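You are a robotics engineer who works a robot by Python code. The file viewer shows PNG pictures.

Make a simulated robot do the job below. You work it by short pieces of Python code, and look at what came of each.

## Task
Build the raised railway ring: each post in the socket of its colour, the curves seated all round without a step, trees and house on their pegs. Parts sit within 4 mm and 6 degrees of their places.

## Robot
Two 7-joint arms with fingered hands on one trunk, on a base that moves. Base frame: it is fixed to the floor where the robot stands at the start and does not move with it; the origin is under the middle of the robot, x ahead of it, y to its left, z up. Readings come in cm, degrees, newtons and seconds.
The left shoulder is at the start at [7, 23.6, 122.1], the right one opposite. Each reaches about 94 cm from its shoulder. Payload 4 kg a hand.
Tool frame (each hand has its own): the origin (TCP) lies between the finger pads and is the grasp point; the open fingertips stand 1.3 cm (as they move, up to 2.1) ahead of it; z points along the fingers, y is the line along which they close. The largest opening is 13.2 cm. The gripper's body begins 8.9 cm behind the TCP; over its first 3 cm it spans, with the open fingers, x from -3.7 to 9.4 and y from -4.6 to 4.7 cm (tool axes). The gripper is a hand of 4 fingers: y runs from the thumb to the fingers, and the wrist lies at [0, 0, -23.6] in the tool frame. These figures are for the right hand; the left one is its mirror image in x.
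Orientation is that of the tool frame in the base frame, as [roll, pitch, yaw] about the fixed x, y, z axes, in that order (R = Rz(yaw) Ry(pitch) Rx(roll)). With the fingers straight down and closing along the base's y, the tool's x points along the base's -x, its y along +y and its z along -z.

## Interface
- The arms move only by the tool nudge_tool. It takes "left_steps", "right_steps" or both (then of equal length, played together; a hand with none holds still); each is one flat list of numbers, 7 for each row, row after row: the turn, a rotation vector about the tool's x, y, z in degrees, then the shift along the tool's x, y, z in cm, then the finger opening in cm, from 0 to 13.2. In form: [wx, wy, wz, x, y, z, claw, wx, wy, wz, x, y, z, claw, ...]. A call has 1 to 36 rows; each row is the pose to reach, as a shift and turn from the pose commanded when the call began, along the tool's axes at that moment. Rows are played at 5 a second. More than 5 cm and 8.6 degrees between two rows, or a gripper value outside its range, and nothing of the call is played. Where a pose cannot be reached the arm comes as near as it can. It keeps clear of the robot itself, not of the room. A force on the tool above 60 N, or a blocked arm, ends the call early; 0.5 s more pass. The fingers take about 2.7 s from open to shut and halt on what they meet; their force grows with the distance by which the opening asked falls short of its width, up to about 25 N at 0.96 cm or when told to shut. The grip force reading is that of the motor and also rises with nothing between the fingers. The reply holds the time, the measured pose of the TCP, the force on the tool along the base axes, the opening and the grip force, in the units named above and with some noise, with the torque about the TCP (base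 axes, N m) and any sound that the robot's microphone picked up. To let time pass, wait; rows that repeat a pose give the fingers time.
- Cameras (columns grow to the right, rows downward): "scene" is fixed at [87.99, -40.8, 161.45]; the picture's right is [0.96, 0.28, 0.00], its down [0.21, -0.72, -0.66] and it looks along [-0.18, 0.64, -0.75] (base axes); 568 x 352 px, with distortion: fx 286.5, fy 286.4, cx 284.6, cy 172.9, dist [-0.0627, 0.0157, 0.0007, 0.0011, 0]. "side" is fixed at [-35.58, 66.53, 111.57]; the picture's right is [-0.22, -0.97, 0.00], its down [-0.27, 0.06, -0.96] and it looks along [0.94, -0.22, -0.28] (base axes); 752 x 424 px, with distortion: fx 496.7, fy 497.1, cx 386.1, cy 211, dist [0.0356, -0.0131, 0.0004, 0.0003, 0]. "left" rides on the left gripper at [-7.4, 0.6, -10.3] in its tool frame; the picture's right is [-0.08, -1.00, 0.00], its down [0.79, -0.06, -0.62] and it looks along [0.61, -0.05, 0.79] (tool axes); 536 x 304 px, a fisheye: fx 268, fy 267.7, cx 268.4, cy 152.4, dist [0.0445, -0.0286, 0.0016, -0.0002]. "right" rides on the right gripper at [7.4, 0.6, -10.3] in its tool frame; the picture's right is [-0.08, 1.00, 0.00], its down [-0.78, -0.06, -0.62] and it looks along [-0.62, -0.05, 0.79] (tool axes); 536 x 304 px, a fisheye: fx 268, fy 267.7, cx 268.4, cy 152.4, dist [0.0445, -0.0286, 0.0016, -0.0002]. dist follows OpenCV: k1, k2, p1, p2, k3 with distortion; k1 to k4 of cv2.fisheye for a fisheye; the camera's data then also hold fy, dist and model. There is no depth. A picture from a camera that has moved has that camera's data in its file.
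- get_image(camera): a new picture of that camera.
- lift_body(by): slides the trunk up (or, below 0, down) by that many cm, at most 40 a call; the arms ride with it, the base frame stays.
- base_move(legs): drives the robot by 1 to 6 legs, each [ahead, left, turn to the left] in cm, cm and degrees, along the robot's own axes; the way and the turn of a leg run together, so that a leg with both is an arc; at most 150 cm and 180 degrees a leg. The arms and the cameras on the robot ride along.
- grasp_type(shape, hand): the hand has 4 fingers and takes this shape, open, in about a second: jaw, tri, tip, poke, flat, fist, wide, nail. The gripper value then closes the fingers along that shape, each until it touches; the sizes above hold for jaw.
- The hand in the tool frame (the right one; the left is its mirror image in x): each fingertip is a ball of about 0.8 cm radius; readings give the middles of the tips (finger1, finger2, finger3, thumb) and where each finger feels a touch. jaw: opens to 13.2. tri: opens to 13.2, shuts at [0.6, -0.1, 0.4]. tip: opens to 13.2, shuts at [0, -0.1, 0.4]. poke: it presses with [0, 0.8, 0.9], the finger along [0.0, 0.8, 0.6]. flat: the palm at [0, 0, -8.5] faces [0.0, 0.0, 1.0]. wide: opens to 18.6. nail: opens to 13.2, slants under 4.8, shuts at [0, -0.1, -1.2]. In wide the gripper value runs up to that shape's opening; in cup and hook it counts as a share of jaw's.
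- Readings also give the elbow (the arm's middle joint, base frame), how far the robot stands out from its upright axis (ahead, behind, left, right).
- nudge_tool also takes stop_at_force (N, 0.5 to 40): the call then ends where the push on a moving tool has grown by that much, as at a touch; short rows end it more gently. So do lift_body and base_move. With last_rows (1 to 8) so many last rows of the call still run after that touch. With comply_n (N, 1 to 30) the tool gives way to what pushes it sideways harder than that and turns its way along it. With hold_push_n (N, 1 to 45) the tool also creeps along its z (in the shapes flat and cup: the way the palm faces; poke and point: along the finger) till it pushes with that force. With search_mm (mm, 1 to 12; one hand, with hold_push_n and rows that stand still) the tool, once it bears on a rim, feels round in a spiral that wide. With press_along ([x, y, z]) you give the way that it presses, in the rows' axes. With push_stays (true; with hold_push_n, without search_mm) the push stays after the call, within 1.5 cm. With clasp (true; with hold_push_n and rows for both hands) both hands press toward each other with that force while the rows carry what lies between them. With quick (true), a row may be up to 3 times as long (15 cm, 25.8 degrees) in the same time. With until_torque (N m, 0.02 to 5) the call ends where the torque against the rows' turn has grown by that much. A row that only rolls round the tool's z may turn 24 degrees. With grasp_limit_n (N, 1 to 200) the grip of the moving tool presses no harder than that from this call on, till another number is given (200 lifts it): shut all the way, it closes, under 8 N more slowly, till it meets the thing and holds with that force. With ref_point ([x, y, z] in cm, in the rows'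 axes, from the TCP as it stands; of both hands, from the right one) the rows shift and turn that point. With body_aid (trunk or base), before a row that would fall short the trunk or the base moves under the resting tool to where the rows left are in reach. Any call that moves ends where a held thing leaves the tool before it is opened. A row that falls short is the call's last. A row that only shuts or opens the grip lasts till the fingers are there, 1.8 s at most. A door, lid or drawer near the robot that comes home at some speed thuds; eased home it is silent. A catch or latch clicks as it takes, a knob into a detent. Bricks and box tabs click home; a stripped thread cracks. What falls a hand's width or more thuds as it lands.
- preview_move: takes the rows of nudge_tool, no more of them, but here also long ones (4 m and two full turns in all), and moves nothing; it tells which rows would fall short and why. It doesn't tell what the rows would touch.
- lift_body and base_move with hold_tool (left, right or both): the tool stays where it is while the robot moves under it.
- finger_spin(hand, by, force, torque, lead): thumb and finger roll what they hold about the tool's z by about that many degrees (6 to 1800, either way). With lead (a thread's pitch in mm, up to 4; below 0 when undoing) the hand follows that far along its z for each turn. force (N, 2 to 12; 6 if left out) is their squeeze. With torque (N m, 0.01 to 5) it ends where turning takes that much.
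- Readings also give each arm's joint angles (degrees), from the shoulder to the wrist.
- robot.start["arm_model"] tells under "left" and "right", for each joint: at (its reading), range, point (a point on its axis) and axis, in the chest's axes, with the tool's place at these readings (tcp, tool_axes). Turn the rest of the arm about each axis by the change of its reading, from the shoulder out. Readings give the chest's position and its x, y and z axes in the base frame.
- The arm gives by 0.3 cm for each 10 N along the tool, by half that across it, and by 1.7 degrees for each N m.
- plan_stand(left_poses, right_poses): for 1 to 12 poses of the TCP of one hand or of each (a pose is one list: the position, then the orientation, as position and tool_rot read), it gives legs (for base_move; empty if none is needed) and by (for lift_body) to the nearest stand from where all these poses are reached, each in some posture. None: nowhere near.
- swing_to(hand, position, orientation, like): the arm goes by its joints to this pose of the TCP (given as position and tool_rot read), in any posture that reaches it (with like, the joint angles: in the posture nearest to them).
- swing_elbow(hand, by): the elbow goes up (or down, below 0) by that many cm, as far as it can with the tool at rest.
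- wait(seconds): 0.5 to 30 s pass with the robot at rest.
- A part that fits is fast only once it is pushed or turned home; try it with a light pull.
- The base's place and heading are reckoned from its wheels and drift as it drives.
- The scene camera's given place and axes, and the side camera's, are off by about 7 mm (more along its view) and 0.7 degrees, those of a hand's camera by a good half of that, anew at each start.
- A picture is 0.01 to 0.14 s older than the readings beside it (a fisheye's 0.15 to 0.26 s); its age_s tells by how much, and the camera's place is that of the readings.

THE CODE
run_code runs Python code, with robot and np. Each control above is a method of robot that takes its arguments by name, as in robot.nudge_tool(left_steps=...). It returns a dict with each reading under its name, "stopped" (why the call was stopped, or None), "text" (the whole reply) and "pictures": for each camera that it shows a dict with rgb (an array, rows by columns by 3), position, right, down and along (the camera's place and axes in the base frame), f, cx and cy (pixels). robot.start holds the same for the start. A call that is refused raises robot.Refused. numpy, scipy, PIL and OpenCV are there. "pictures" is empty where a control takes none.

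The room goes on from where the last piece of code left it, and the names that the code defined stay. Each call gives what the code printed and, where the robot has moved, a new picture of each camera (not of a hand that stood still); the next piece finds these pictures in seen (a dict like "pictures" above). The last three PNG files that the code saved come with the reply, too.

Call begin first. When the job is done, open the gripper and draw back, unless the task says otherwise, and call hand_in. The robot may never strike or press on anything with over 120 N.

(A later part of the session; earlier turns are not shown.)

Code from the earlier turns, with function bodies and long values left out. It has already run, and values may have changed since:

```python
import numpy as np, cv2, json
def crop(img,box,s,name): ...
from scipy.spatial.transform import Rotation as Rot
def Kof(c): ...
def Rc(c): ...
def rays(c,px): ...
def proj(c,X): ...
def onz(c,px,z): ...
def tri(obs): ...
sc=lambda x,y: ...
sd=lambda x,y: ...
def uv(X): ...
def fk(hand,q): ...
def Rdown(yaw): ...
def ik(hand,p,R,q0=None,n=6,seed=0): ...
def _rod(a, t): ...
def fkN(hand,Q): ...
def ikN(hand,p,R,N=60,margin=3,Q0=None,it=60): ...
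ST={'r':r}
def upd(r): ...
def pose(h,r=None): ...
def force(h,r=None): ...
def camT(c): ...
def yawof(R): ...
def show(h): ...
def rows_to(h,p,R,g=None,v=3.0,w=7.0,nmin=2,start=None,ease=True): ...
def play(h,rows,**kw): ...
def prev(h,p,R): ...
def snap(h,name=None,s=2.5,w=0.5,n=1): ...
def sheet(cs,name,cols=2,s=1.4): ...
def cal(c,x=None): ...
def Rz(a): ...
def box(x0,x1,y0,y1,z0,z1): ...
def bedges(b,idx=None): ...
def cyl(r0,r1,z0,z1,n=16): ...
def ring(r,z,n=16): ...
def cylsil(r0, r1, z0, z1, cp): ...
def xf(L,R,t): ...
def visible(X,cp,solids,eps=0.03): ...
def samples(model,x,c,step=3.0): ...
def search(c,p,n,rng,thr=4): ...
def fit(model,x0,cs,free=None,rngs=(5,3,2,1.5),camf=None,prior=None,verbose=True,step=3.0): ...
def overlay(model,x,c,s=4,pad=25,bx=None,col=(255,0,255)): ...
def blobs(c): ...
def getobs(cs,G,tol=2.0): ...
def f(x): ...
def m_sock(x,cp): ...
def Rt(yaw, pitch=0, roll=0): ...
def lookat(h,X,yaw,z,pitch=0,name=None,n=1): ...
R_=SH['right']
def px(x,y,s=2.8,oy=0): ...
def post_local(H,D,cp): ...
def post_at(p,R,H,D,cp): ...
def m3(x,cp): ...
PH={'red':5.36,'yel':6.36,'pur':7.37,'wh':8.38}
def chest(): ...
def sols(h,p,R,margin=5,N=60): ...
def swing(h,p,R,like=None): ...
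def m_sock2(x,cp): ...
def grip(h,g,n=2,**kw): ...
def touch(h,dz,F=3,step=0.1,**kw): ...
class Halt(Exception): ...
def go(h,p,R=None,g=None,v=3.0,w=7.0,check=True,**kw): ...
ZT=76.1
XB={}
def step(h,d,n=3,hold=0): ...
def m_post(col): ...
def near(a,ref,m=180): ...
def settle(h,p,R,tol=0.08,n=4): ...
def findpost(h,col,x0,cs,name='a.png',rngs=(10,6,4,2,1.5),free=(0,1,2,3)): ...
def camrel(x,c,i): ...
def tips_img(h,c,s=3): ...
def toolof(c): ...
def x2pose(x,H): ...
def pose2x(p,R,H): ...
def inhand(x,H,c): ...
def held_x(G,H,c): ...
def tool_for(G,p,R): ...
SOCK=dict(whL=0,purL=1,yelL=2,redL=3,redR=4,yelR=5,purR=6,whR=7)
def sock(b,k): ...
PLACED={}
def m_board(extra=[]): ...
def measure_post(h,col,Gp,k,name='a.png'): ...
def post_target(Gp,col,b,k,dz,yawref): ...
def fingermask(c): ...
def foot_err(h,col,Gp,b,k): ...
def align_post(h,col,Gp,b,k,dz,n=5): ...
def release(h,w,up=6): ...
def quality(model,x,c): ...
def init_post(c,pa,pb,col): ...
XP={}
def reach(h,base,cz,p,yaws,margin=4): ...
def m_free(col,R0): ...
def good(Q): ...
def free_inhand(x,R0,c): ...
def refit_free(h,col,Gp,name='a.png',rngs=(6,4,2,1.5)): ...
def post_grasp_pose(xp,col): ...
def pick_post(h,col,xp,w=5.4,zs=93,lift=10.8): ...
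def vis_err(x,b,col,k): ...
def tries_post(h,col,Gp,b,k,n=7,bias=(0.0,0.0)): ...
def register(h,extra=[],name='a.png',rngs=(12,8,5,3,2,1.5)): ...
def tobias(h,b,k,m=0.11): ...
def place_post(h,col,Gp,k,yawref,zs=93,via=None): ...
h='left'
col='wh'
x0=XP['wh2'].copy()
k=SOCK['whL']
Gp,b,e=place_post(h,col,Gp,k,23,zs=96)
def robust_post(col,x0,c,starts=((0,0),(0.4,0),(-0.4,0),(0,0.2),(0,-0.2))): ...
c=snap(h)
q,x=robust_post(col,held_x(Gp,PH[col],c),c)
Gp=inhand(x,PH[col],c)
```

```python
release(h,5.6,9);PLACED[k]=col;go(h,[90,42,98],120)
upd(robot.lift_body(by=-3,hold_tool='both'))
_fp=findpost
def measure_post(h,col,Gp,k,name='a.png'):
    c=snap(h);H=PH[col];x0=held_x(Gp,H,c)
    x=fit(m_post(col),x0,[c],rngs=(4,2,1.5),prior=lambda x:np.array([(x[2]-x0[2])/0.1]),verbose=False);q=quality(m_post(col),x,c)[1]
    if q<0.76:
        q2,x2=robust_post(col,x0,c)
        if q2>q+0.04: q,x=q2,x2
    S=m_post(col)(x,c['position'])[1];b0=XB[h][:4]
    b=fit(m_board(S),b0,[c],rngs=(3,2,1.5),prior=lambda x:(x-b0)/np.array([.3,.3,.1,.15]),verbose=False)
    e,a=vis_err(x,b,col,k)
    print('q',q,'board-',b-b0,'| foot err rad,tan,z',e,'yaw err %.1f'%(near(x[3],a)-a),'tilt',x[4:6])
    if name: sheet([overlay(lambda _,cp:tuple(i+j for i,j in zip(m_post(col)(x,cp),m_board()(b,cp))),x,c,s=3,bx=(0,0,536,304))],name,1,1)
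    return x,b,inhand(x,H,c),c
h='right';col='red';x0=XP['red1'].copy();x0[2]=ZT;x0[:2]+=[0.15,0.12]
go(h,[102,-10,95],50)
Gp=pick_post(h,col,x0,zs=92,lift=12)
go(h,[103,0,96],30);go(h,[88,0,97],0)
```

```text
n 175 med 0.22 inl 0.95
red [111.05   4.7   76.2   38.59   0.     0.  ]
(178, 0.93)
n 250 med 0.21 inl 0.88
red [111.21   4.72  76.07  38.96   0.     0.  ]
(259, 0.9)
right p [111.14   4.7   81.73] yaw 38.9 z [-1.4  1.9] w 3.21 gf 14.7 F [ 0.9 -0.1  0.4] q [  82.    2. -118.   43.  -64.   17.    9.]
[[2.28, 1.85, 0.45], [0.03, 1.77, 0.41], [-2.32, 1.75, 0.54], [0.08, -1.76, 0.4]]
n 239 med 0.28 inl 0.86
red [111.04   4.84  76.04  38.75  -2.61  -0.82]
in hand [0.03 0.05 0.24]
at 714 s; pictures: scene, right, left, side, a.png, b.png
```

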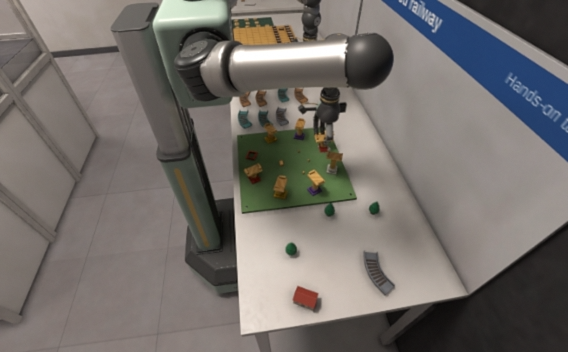

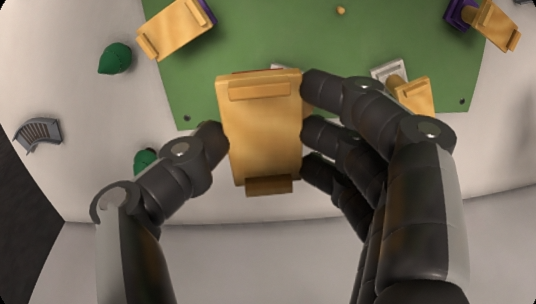

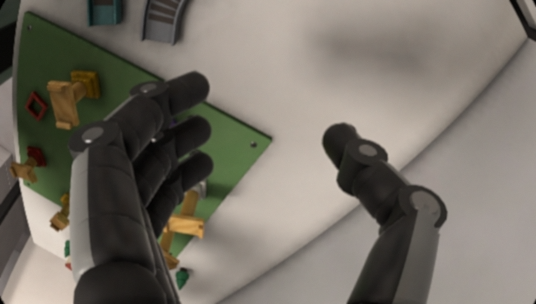

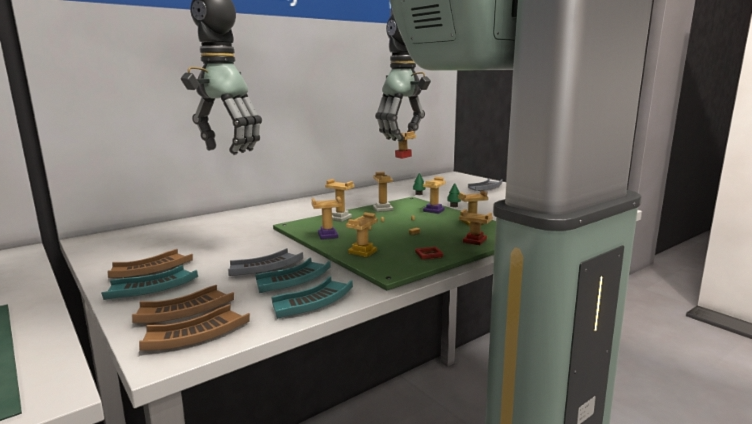

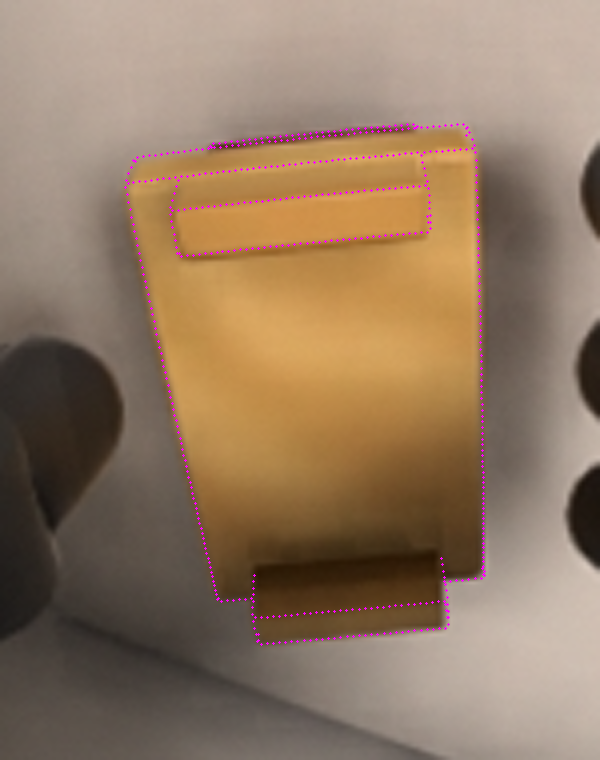

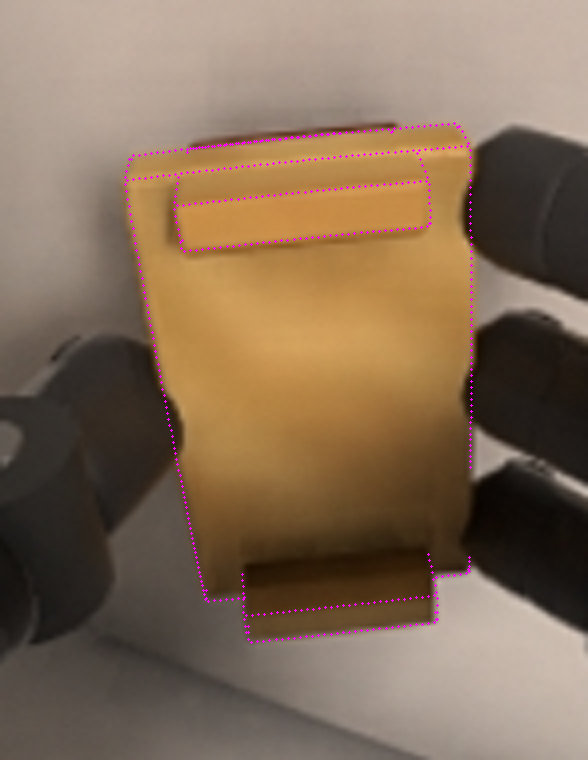

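```python
upd(robot.base_move(legs=[[-10,-4,0]]));upd(robot.lift_body(by=7,hold_tool='both'));upd(robot.wait(seconds=2))
print(uv(np.array(ST['r']['robot x, y, heading'])),ST['r']['chest position'])
go('right',[76,-12,97],0)
go('left',[76,28,97],100,g=13.2);b=register('left');d=b-XB['left'][:4]
go('left',[80,44,99],150);show('right')
```

```text
[[36.47  7.78]] [30.2, 22.73, 137.13]
n 1030 med 0.43 inl 0.71
board [77.7   8.23 77.25  0.79] shift [-0.07  0.14 -0.05  0.12] (1066, 0.77)
right p [ 76.12 -12.11  96.85] yaw -0.1 z [-0.1 -0.2] w 3.2 gf 14.9 F [-0.2  0.1 -0.5] q [ 100.   44. -123.  126.  -65.   -9.   80.]
at 725 s; pictures: scene, right, left, side, a.png
```

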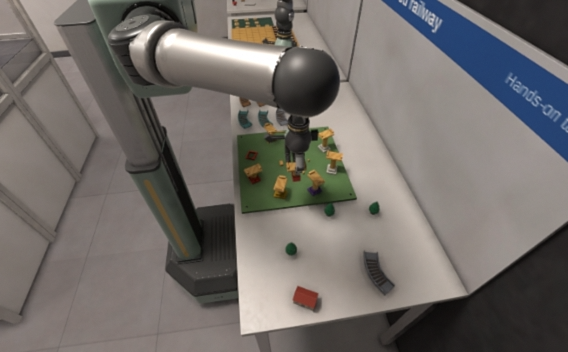

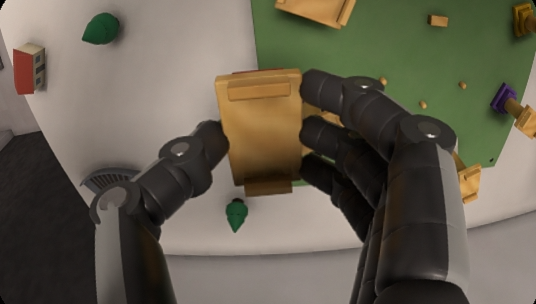

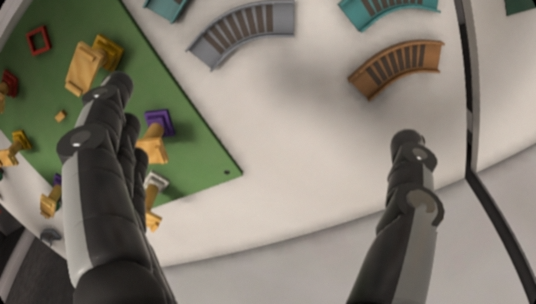

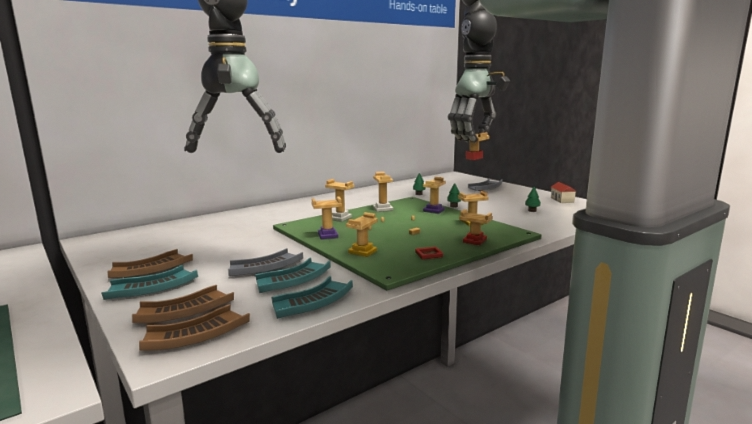

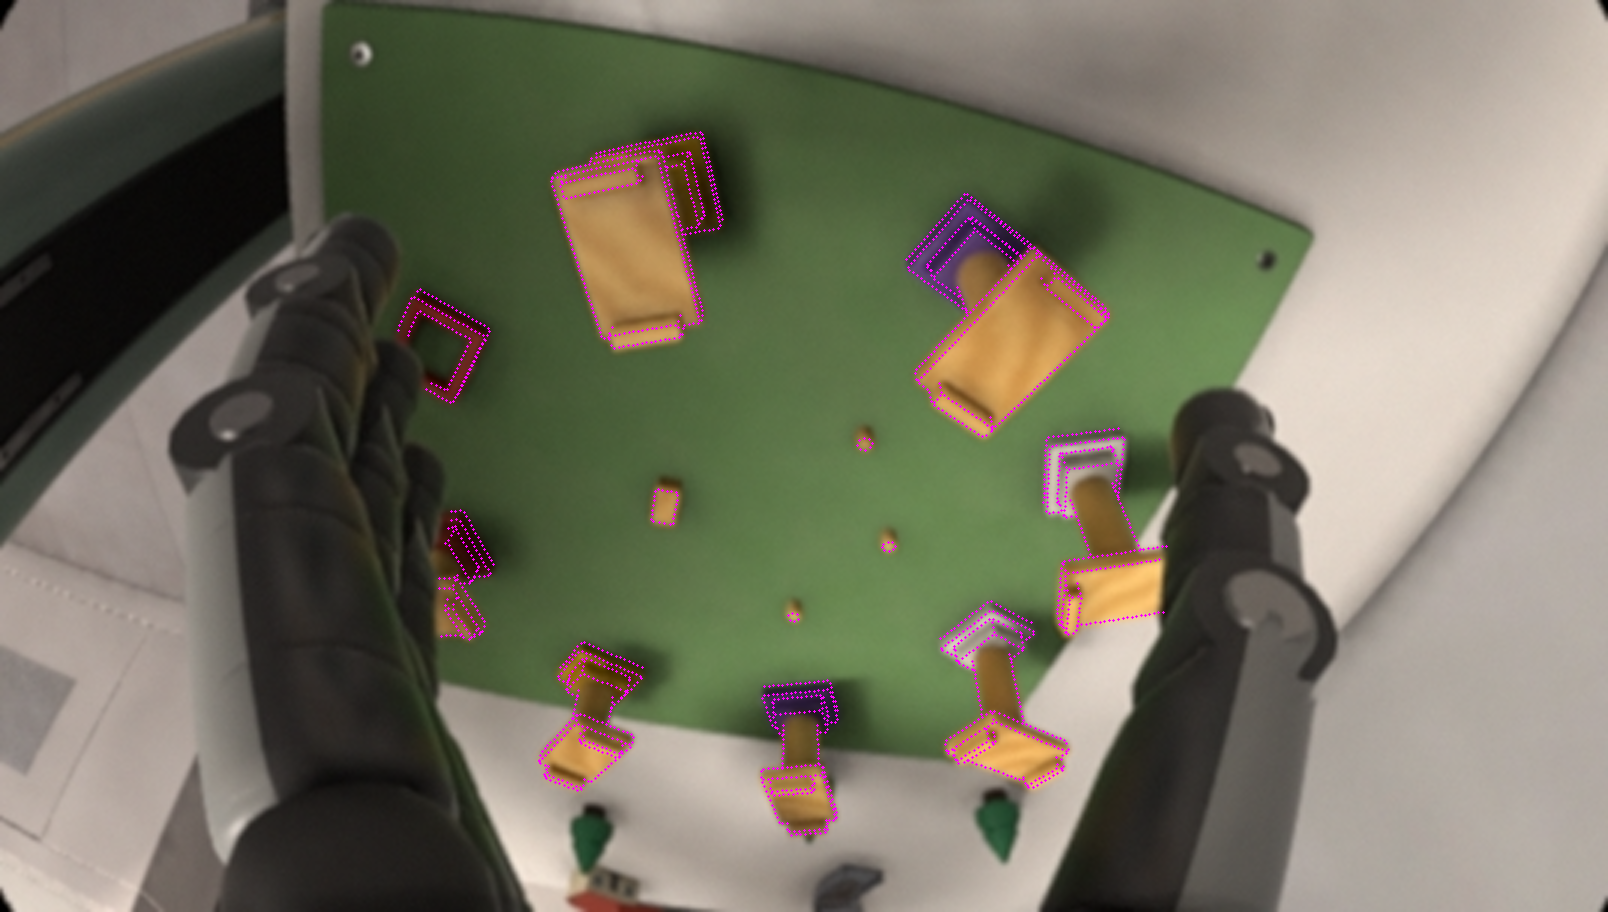

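```python
for hh in XB: XB[hh][:2]+=[-0.05,0.08]
h='right';k=SOCK['redL'];Gp,b,e=place_post(h,col,Gp,k,-22,zs=92,via=([70,6,94],-10))
```

```text
q 0.87 board- [ 0.05  0.09 -0.16  0.  ] | foot err rad,tan,z [ 0.11 -0.15  1.92] yaw err -0.3 tilt [2.18 1.07]
aligned [-0.08 -0.05  1.51]
q 0.87 board- [ 0.02  0.06 -0.05 -0.03] | foot err rad,tan,z [ 0.07 -0.17  1.35] yaw err 0.2 tilt [-0.19  0.01]
aligned [-0.14 -0.04  1.45]
STOPPED: stopped in row 11 (right hand): the force on the tool changed by as much as was asked; the commanded pose now lies on the row's line, as far along as the tool got
q 0.93 board- [ 0.05  0.01 -0.04  0.04] | foot err rad,tan,z [ 0.1  -0.08  0.91] yaw err -0.1 tilt [-0.12 -0.6 ]
STOPPED: stopped in row 8 (right hand): the force on the tool changed by as much as was asked; the commanded pose now lies on the row's line, as far along as the tool got
q 0.91 board- [ 0.1   0.11  0.03 -0.03] | foot err rad,tan,z [0.18 0.01 0.95] yaw err -0.2 tilt [-0.19 -0.57]
STOPPED: stopped in row 20 (right hand): the force on the tool changed by as much as was asked; the commanded pose now lies on the row's line, as far along as the tool got
q 0.92 board- [-0.01 -0.12 -0.13  0.  ] | foot err rad,tan,z [ 0.14 -0.09  0.18] yaw err -0.2 tilt [ 0.31 -0.82]
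IN
right p [61.84 14.48 82.9 ] yaw -21.6 z [1.6 3. ] w 3.26 gf 15.6 F [1.6 0.1 0.2] q [  72.   -6. -123.  106.  -62.  -28.  133.]
at 748 s; pictures: scene, right, side, a.png, b.png
```

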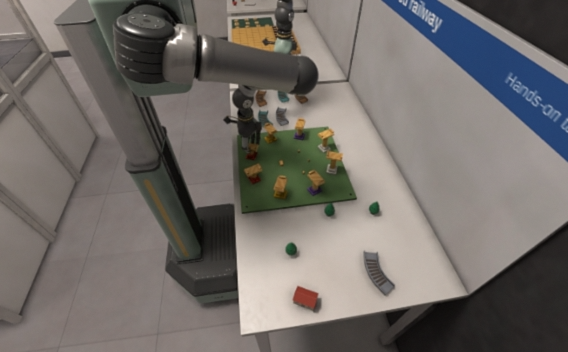

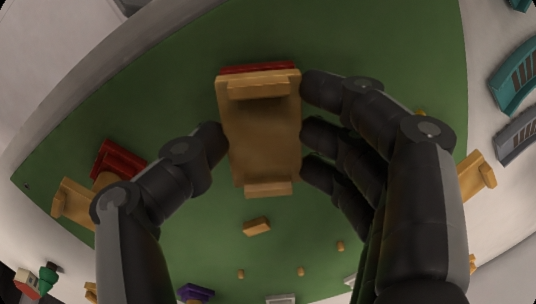

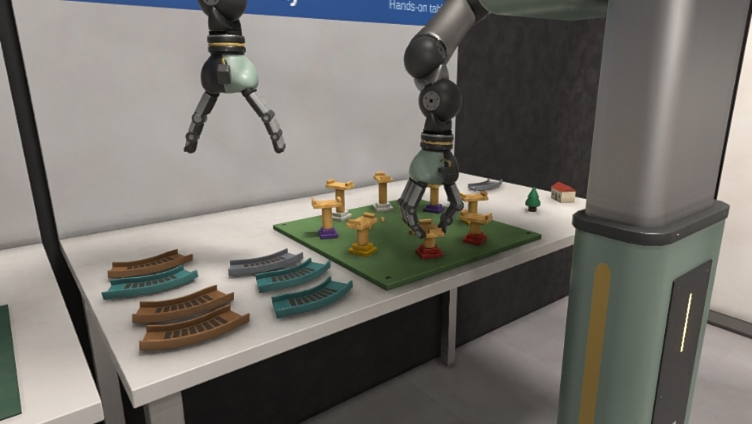

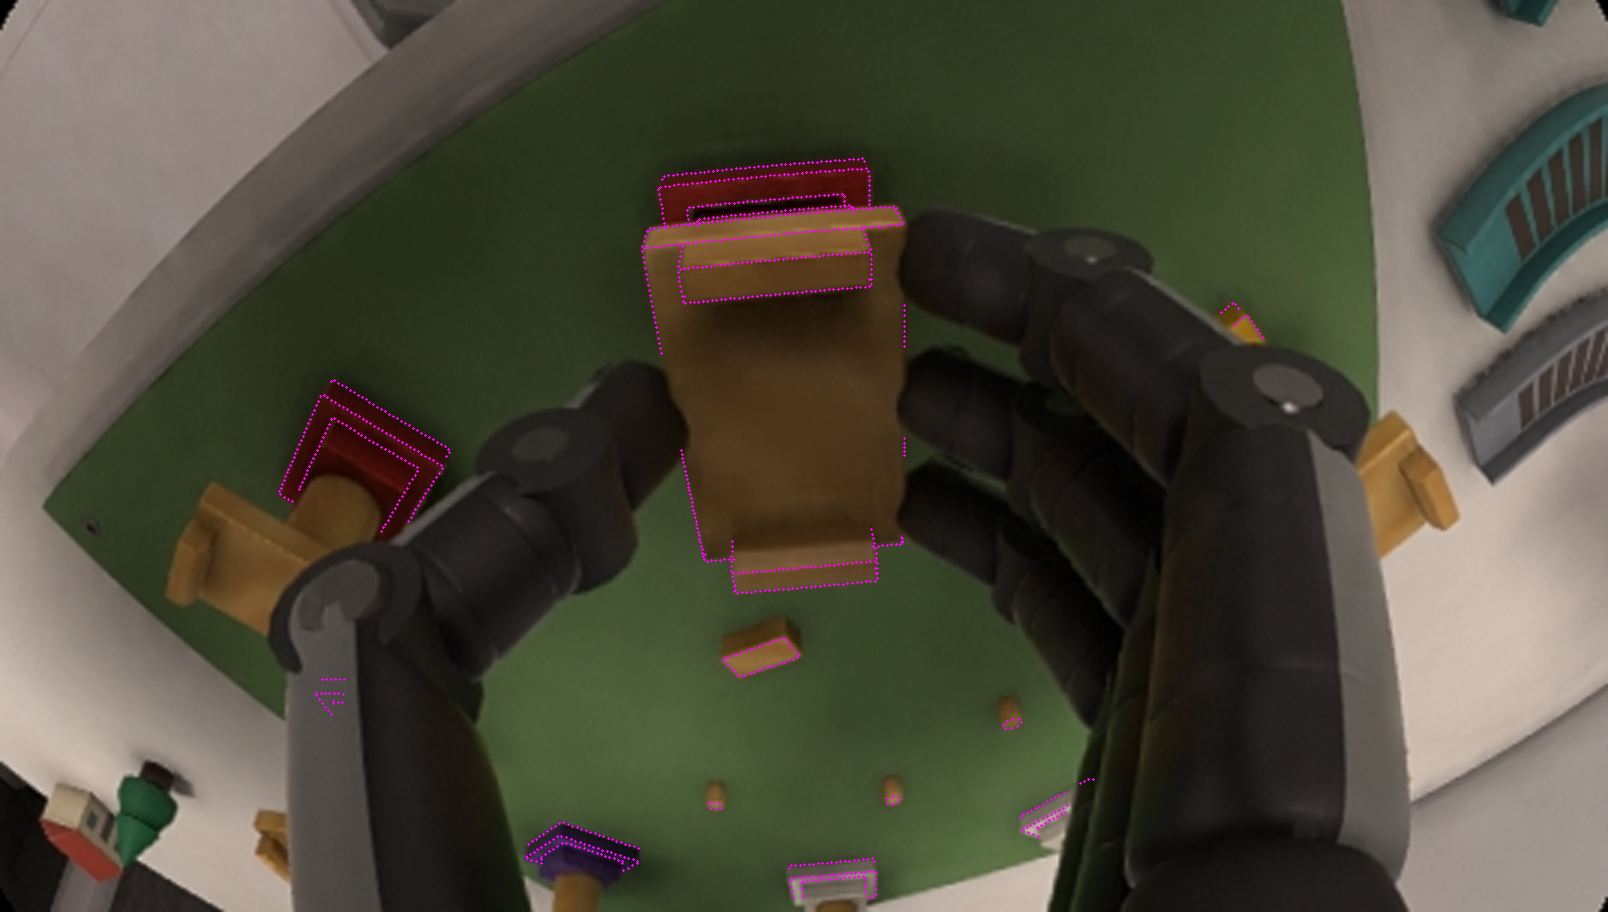

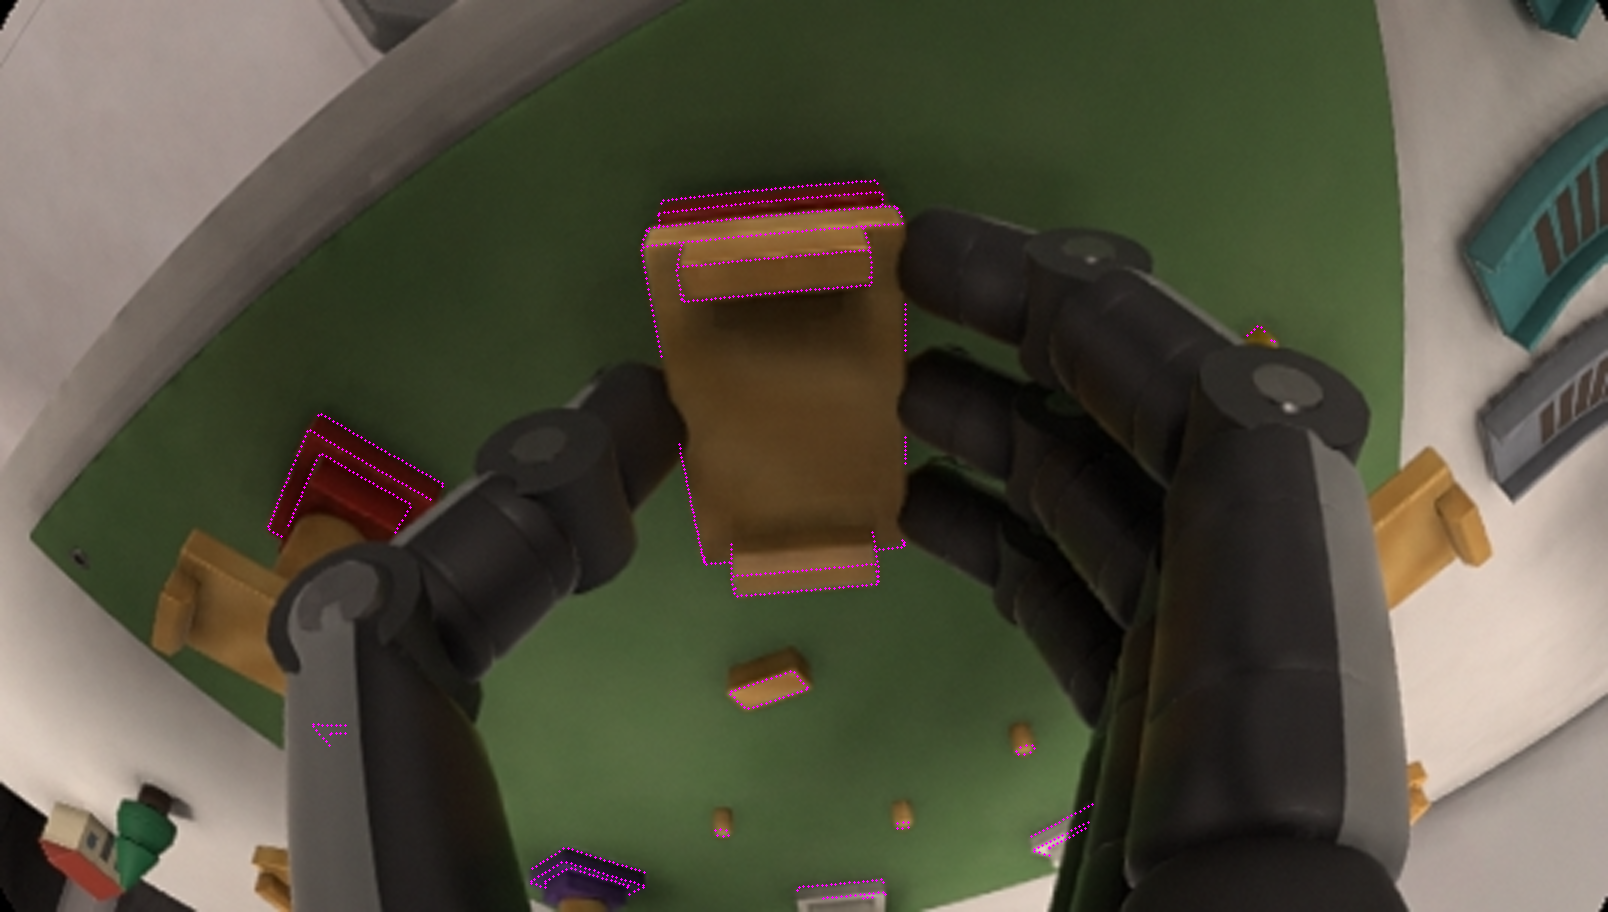

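```python
release(h,5.6,9);PLACED[k]=col;go(h,[72,0,95],10);go(h,[82,-36,95],20,g=13.2)
i0=len(R_)
lookat('right',[95,-44,77],10,85)
lookat('right',[95,-44,77],100,85)
go(h,[92,-42,90],15)
lookat('right',[95,-44,77],12,81.5,pitch=28)
go(h,pose(h)[0]+[0,0,8])
sheet(R_[i0:i0+2],'a.png',1,2.8);sheet(R_[i0+2:],'b.png',1,2.8)
```

```text
65 right p [ 87.85 -44.75  85.04] yaw 9.9 z [0.2 0.4] w 13.22 gf 0.1 F [0.1 1.1 0. ] q [  84.   59. -124.   69.  -51.   10.    6.]
66 right p [ 95.71 -50.84  84.97] yaw 100.1 z [-0.4  0. ] w 13.22 gf 0.1 F [-0.   0.7  0.2] q [  74.   36. -142.   23.  -41.   45.  -85.]
67 right p [ 83.69 -45.85  81.39] yaw 11.6 z [26.4  5.4] w 13.22 gf 0.1 F [0.8 0.5 0.1] q [  53.   80. -104.   87.  -11.   -1.   -6.]
at 774 s; pictures: scene, right, side, a.png, b.png
```

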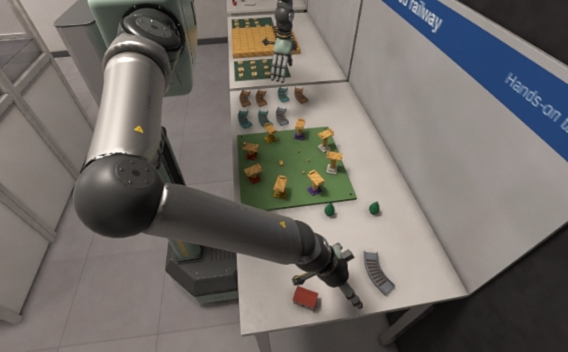

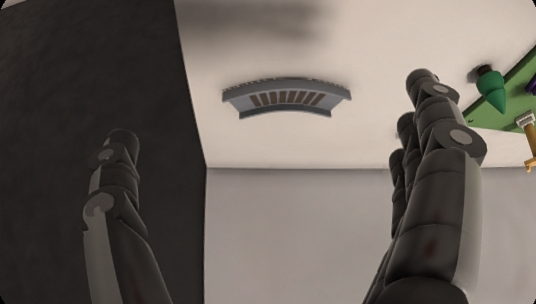

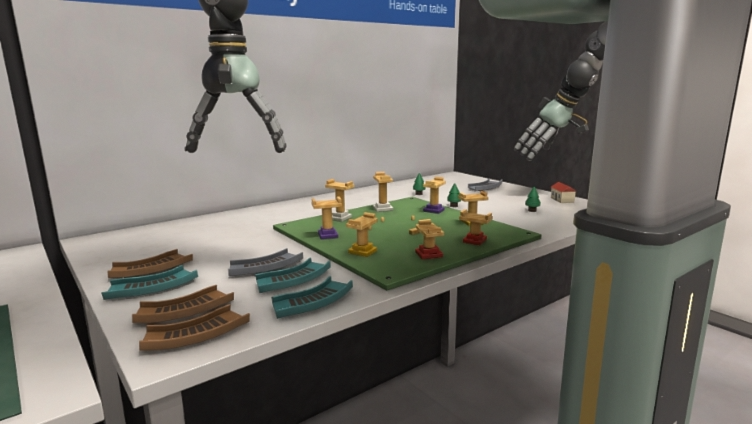

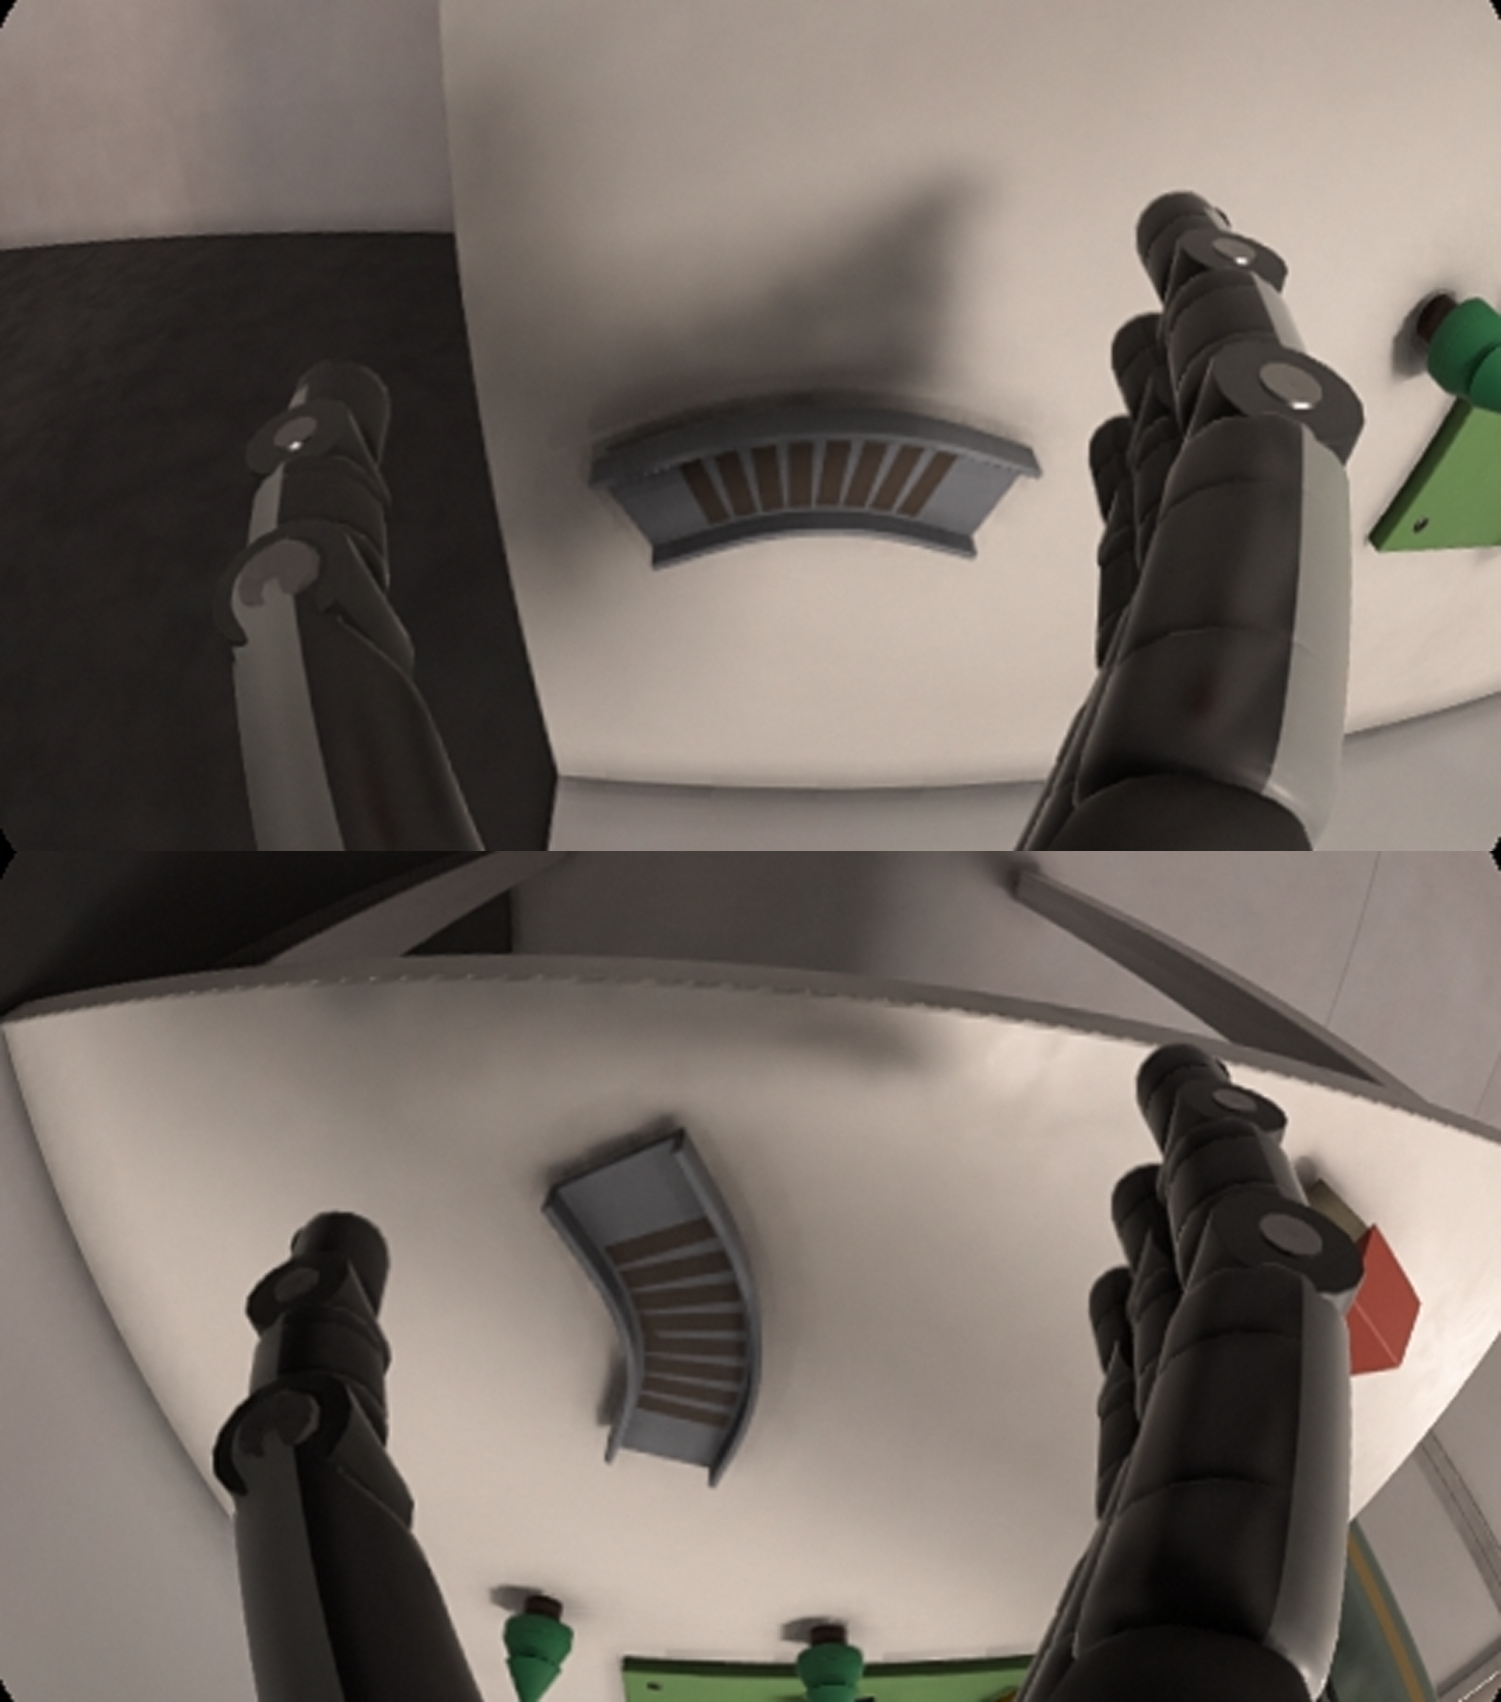

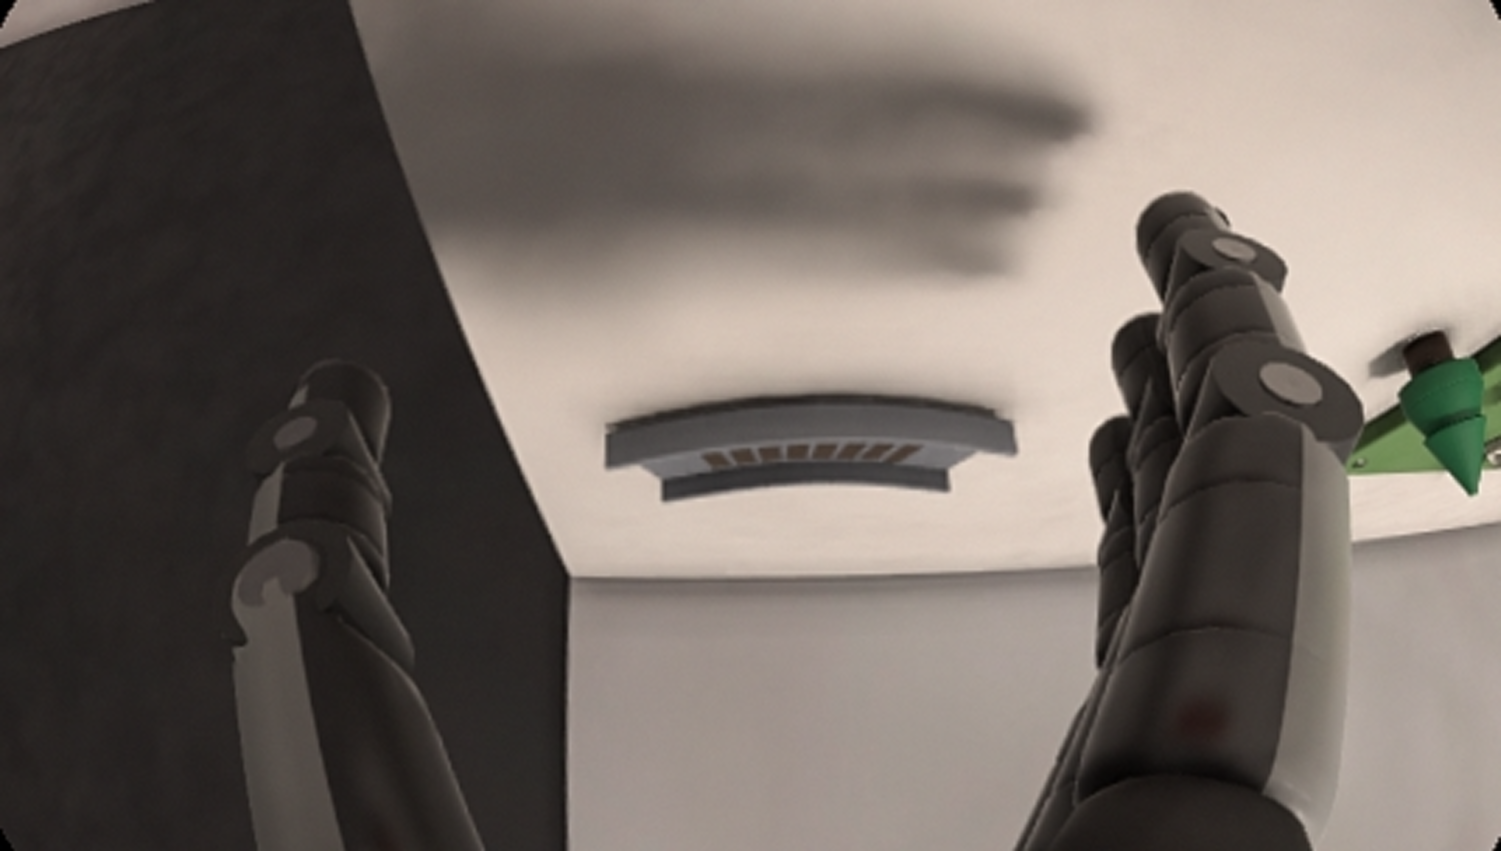

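```python
A,B,C=[cal(c) for c in R_[65:68]]
K={'outL':((592,484),(681,1150),(607,466)),'outR':((1040,473),(715,1485),(1017,453)),'inL':((654,569),(545,1208),(663,502)),'inR':((975,556),(607,1463),(950,491))}
T_={}
for n,(a,b_,c_) in K.items(): T_[n]=tri([(A,px(*a)),(B,px(*b_,oy=851)),(C,px(*c_))]);print(n,T_[n])
print('outL bottom',tri([(B,px(684,1130,oy=851)),(C,px(606,434))]))
mid=np.mean([T_[n][0] for n in T_],0);ch=T_['outR'][0]-T_['outL'][0];print(mid,np.linalg.norm(ch),np.linalg.norm(T_['inR'][0]-T_['inL'][0]),np.degrees(np.arctan2(ch[1],ch[0])))
for n,(a,b_) in {'s1o':((684,463),(706,1219)),'s1i':((712,524),(608,1249)),'s8o':((957,456),(722,1427)),'s8i':((914,516),(638,1405))}.items(): print(n,tri([(A,px(*a)),(B,px(*b_,oy=851))]))
```

```text
outL (array([ 97.12, -48.52,  77.55]), [0.04, 0.02, 0.05])
outR (array([ 95.23, -34.25,  77.57]), [0.06, 0.02, 0.05])
inL (array([100.81, -46.47,  77.65]), [0.02, 0.04, 0.06])
inR (array([ 99.34, -35.22,  77.58]), [0.08, 0.06, 0.04])
outL bottom (array([ 97.12, -48.58,  76.41]), [0.08, 0.08])
[ 98.12 -41.11  77.59] 14.39737942830258 11.352400602677465 97.52465335630147
s1o (array([ 96.42, -45.74,  76.81]), [0.15, 0.15])
s1i (array([ 99.18, -44.57,  76.85]), [0.01, 0.01])
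s8o (array([ 95.2 , -37.11,  77.07]), [0.02, 0.02])
s8i (array([ 98.25, -37.7 ,  76.8 ]), [0.01, 0.01])
at 774 s; pictures: none, as the robot has not moved
```

```python
# curve dims: width, half angle, wall t, wall h, floor t, pad angle (from the end), sleeper pitch(deg), sleeper w, sleeper len, radius
CD=np.array([4.2,22.2,0.3,1.2,0.45,6.0,3.75,0.7,3.2,17.0])
def curve_local(D,rise):
    w,al,t,hw,tf,pad,sp,sw,sl,R=D
    ang=np.r_[-al,np.linspace(-al+pad,al-pad,9),al];zf=lambda a:rise*0.5*np.clip(a/(al-pad),-1,1)
    P_=lambda r,a,z:np.array([r*np.cos(np.radians(a))-R,r*np.sin(np.radians(a)),z+zf(a)])
    ri,ro=R-w/2,R+w/2;E=[];S=[]
    fine=np.r_[-al,-al+pad/2,np.linspace(-al+pad,al-pad,13),al-pad/2,al]
    for r,z in [(ro,0),(ro,hw),(ro-t,hw),(ro-t,tf),(ri+t,tf),(ri+t,hw),(ri,hw),(ri,0)]:
        E+=[np.array([P_(r,a,z),P_(r,b,z)]) for a,b in zip(fine[:-1],fine[1:])]
    for a in (-al,al):
        pr=[(ro,0),(ro,hw),(ro-t,hw),(ro-t,tf),(ri+t,tf),(ri+t,hw),(ri,hw),(ri,0),(ro,0)]
        E+=[np.array([P_(p[0],a,p[1]),P_(q[0],a,q[1])]) for p,q in zip(pr[:-1],pr[1:])]
    for i in range(8):
        a=(i-3.5)*sp;c0=P_(R,a,tf+0.02);er=Rz(a)[:,0];et=Rz(a)[:,1]+[0,0,rise*0.5/np.radians(al-pad)/R]
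        q=[c0+er*sl/2*s1+et*sw/2*s2 for s1,s2 in [(-1,-1),(1,-1),(1,1),(-1,1),(-1,-1)]];E+=[np.array(q[j:j+2]) for j in range(4)]
    for a,b in zip(ang[:-1],ang[1:]):
        for r0,r1,z1 in [(ro-t,ro,hw),(ri,ri+t,hw),(ri,ro,tf)]:
            S.append(np.array([P_(r,aa,z) for r in (r0+0.02,r1-0.0) for aa in (a,b) for z in (0,z1)]))
    return np.array(E),np.array(S)
_CC={}
def curve_geo(D,rise):
    key=(tuple(D),rise)
    if key not in _CC:
        if len(_CC)>200: _CC.clear()
        _CC[key]=curve_local(D,rise)
    return _CC[key]
def cpose(x): return np.array(x[:3],float),Rz(x[3])@Rot.from_rotvec([x[4],x[5],0],degrees=True).as_matrix()
def m_curve(rise,extra=[]):
    def m(x,cp):
        E,S=curve_geo(CD,rise);p,R=cpose(x);return list(E@R.T+p),list(S@R.T+p)+extra
    return m
def m_curveD(x,cp):
    E,S=curve_geo(x[7:],x[6]);p,R=cpose(x);return list(E@R.T+p),list(S@R.T+p)
yaw=97.52+90;x0=np.r_[mid[:2]+1.26*Rz(yaw)[:2,0],76.4,yaw,0,0]
cs=R_[65:68]
xg=fit(m_curve(0),x0,cs,rngs=(3,2));print(xg)
xd=fit(m_curveD,np.r_[xg,0,CD],cs,free=[0,1,2,3,4,5,7,8,9,10,11,13,14,15,16],rngs=(2,2,1.5,1.5));print(xd)
sheet([overlay(m_curveD,xd,c,s=5,pad=12) for c in cs],'a.png',2,1)
```

```text
n 589 med 0.71 inl 0.49
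[ 96.76 -41.32  76.3  186.64   0.62   0.77]
n 641 med 0.33 inl 0.76
[ 96.45 -41.4   76.22 186.65   0.32  -0.03   0.     3.84  28.85  -0.     1.42   0.57   6.     4.59   0.77   3.58  13.55]
at 774 s; pictures: a.png
```

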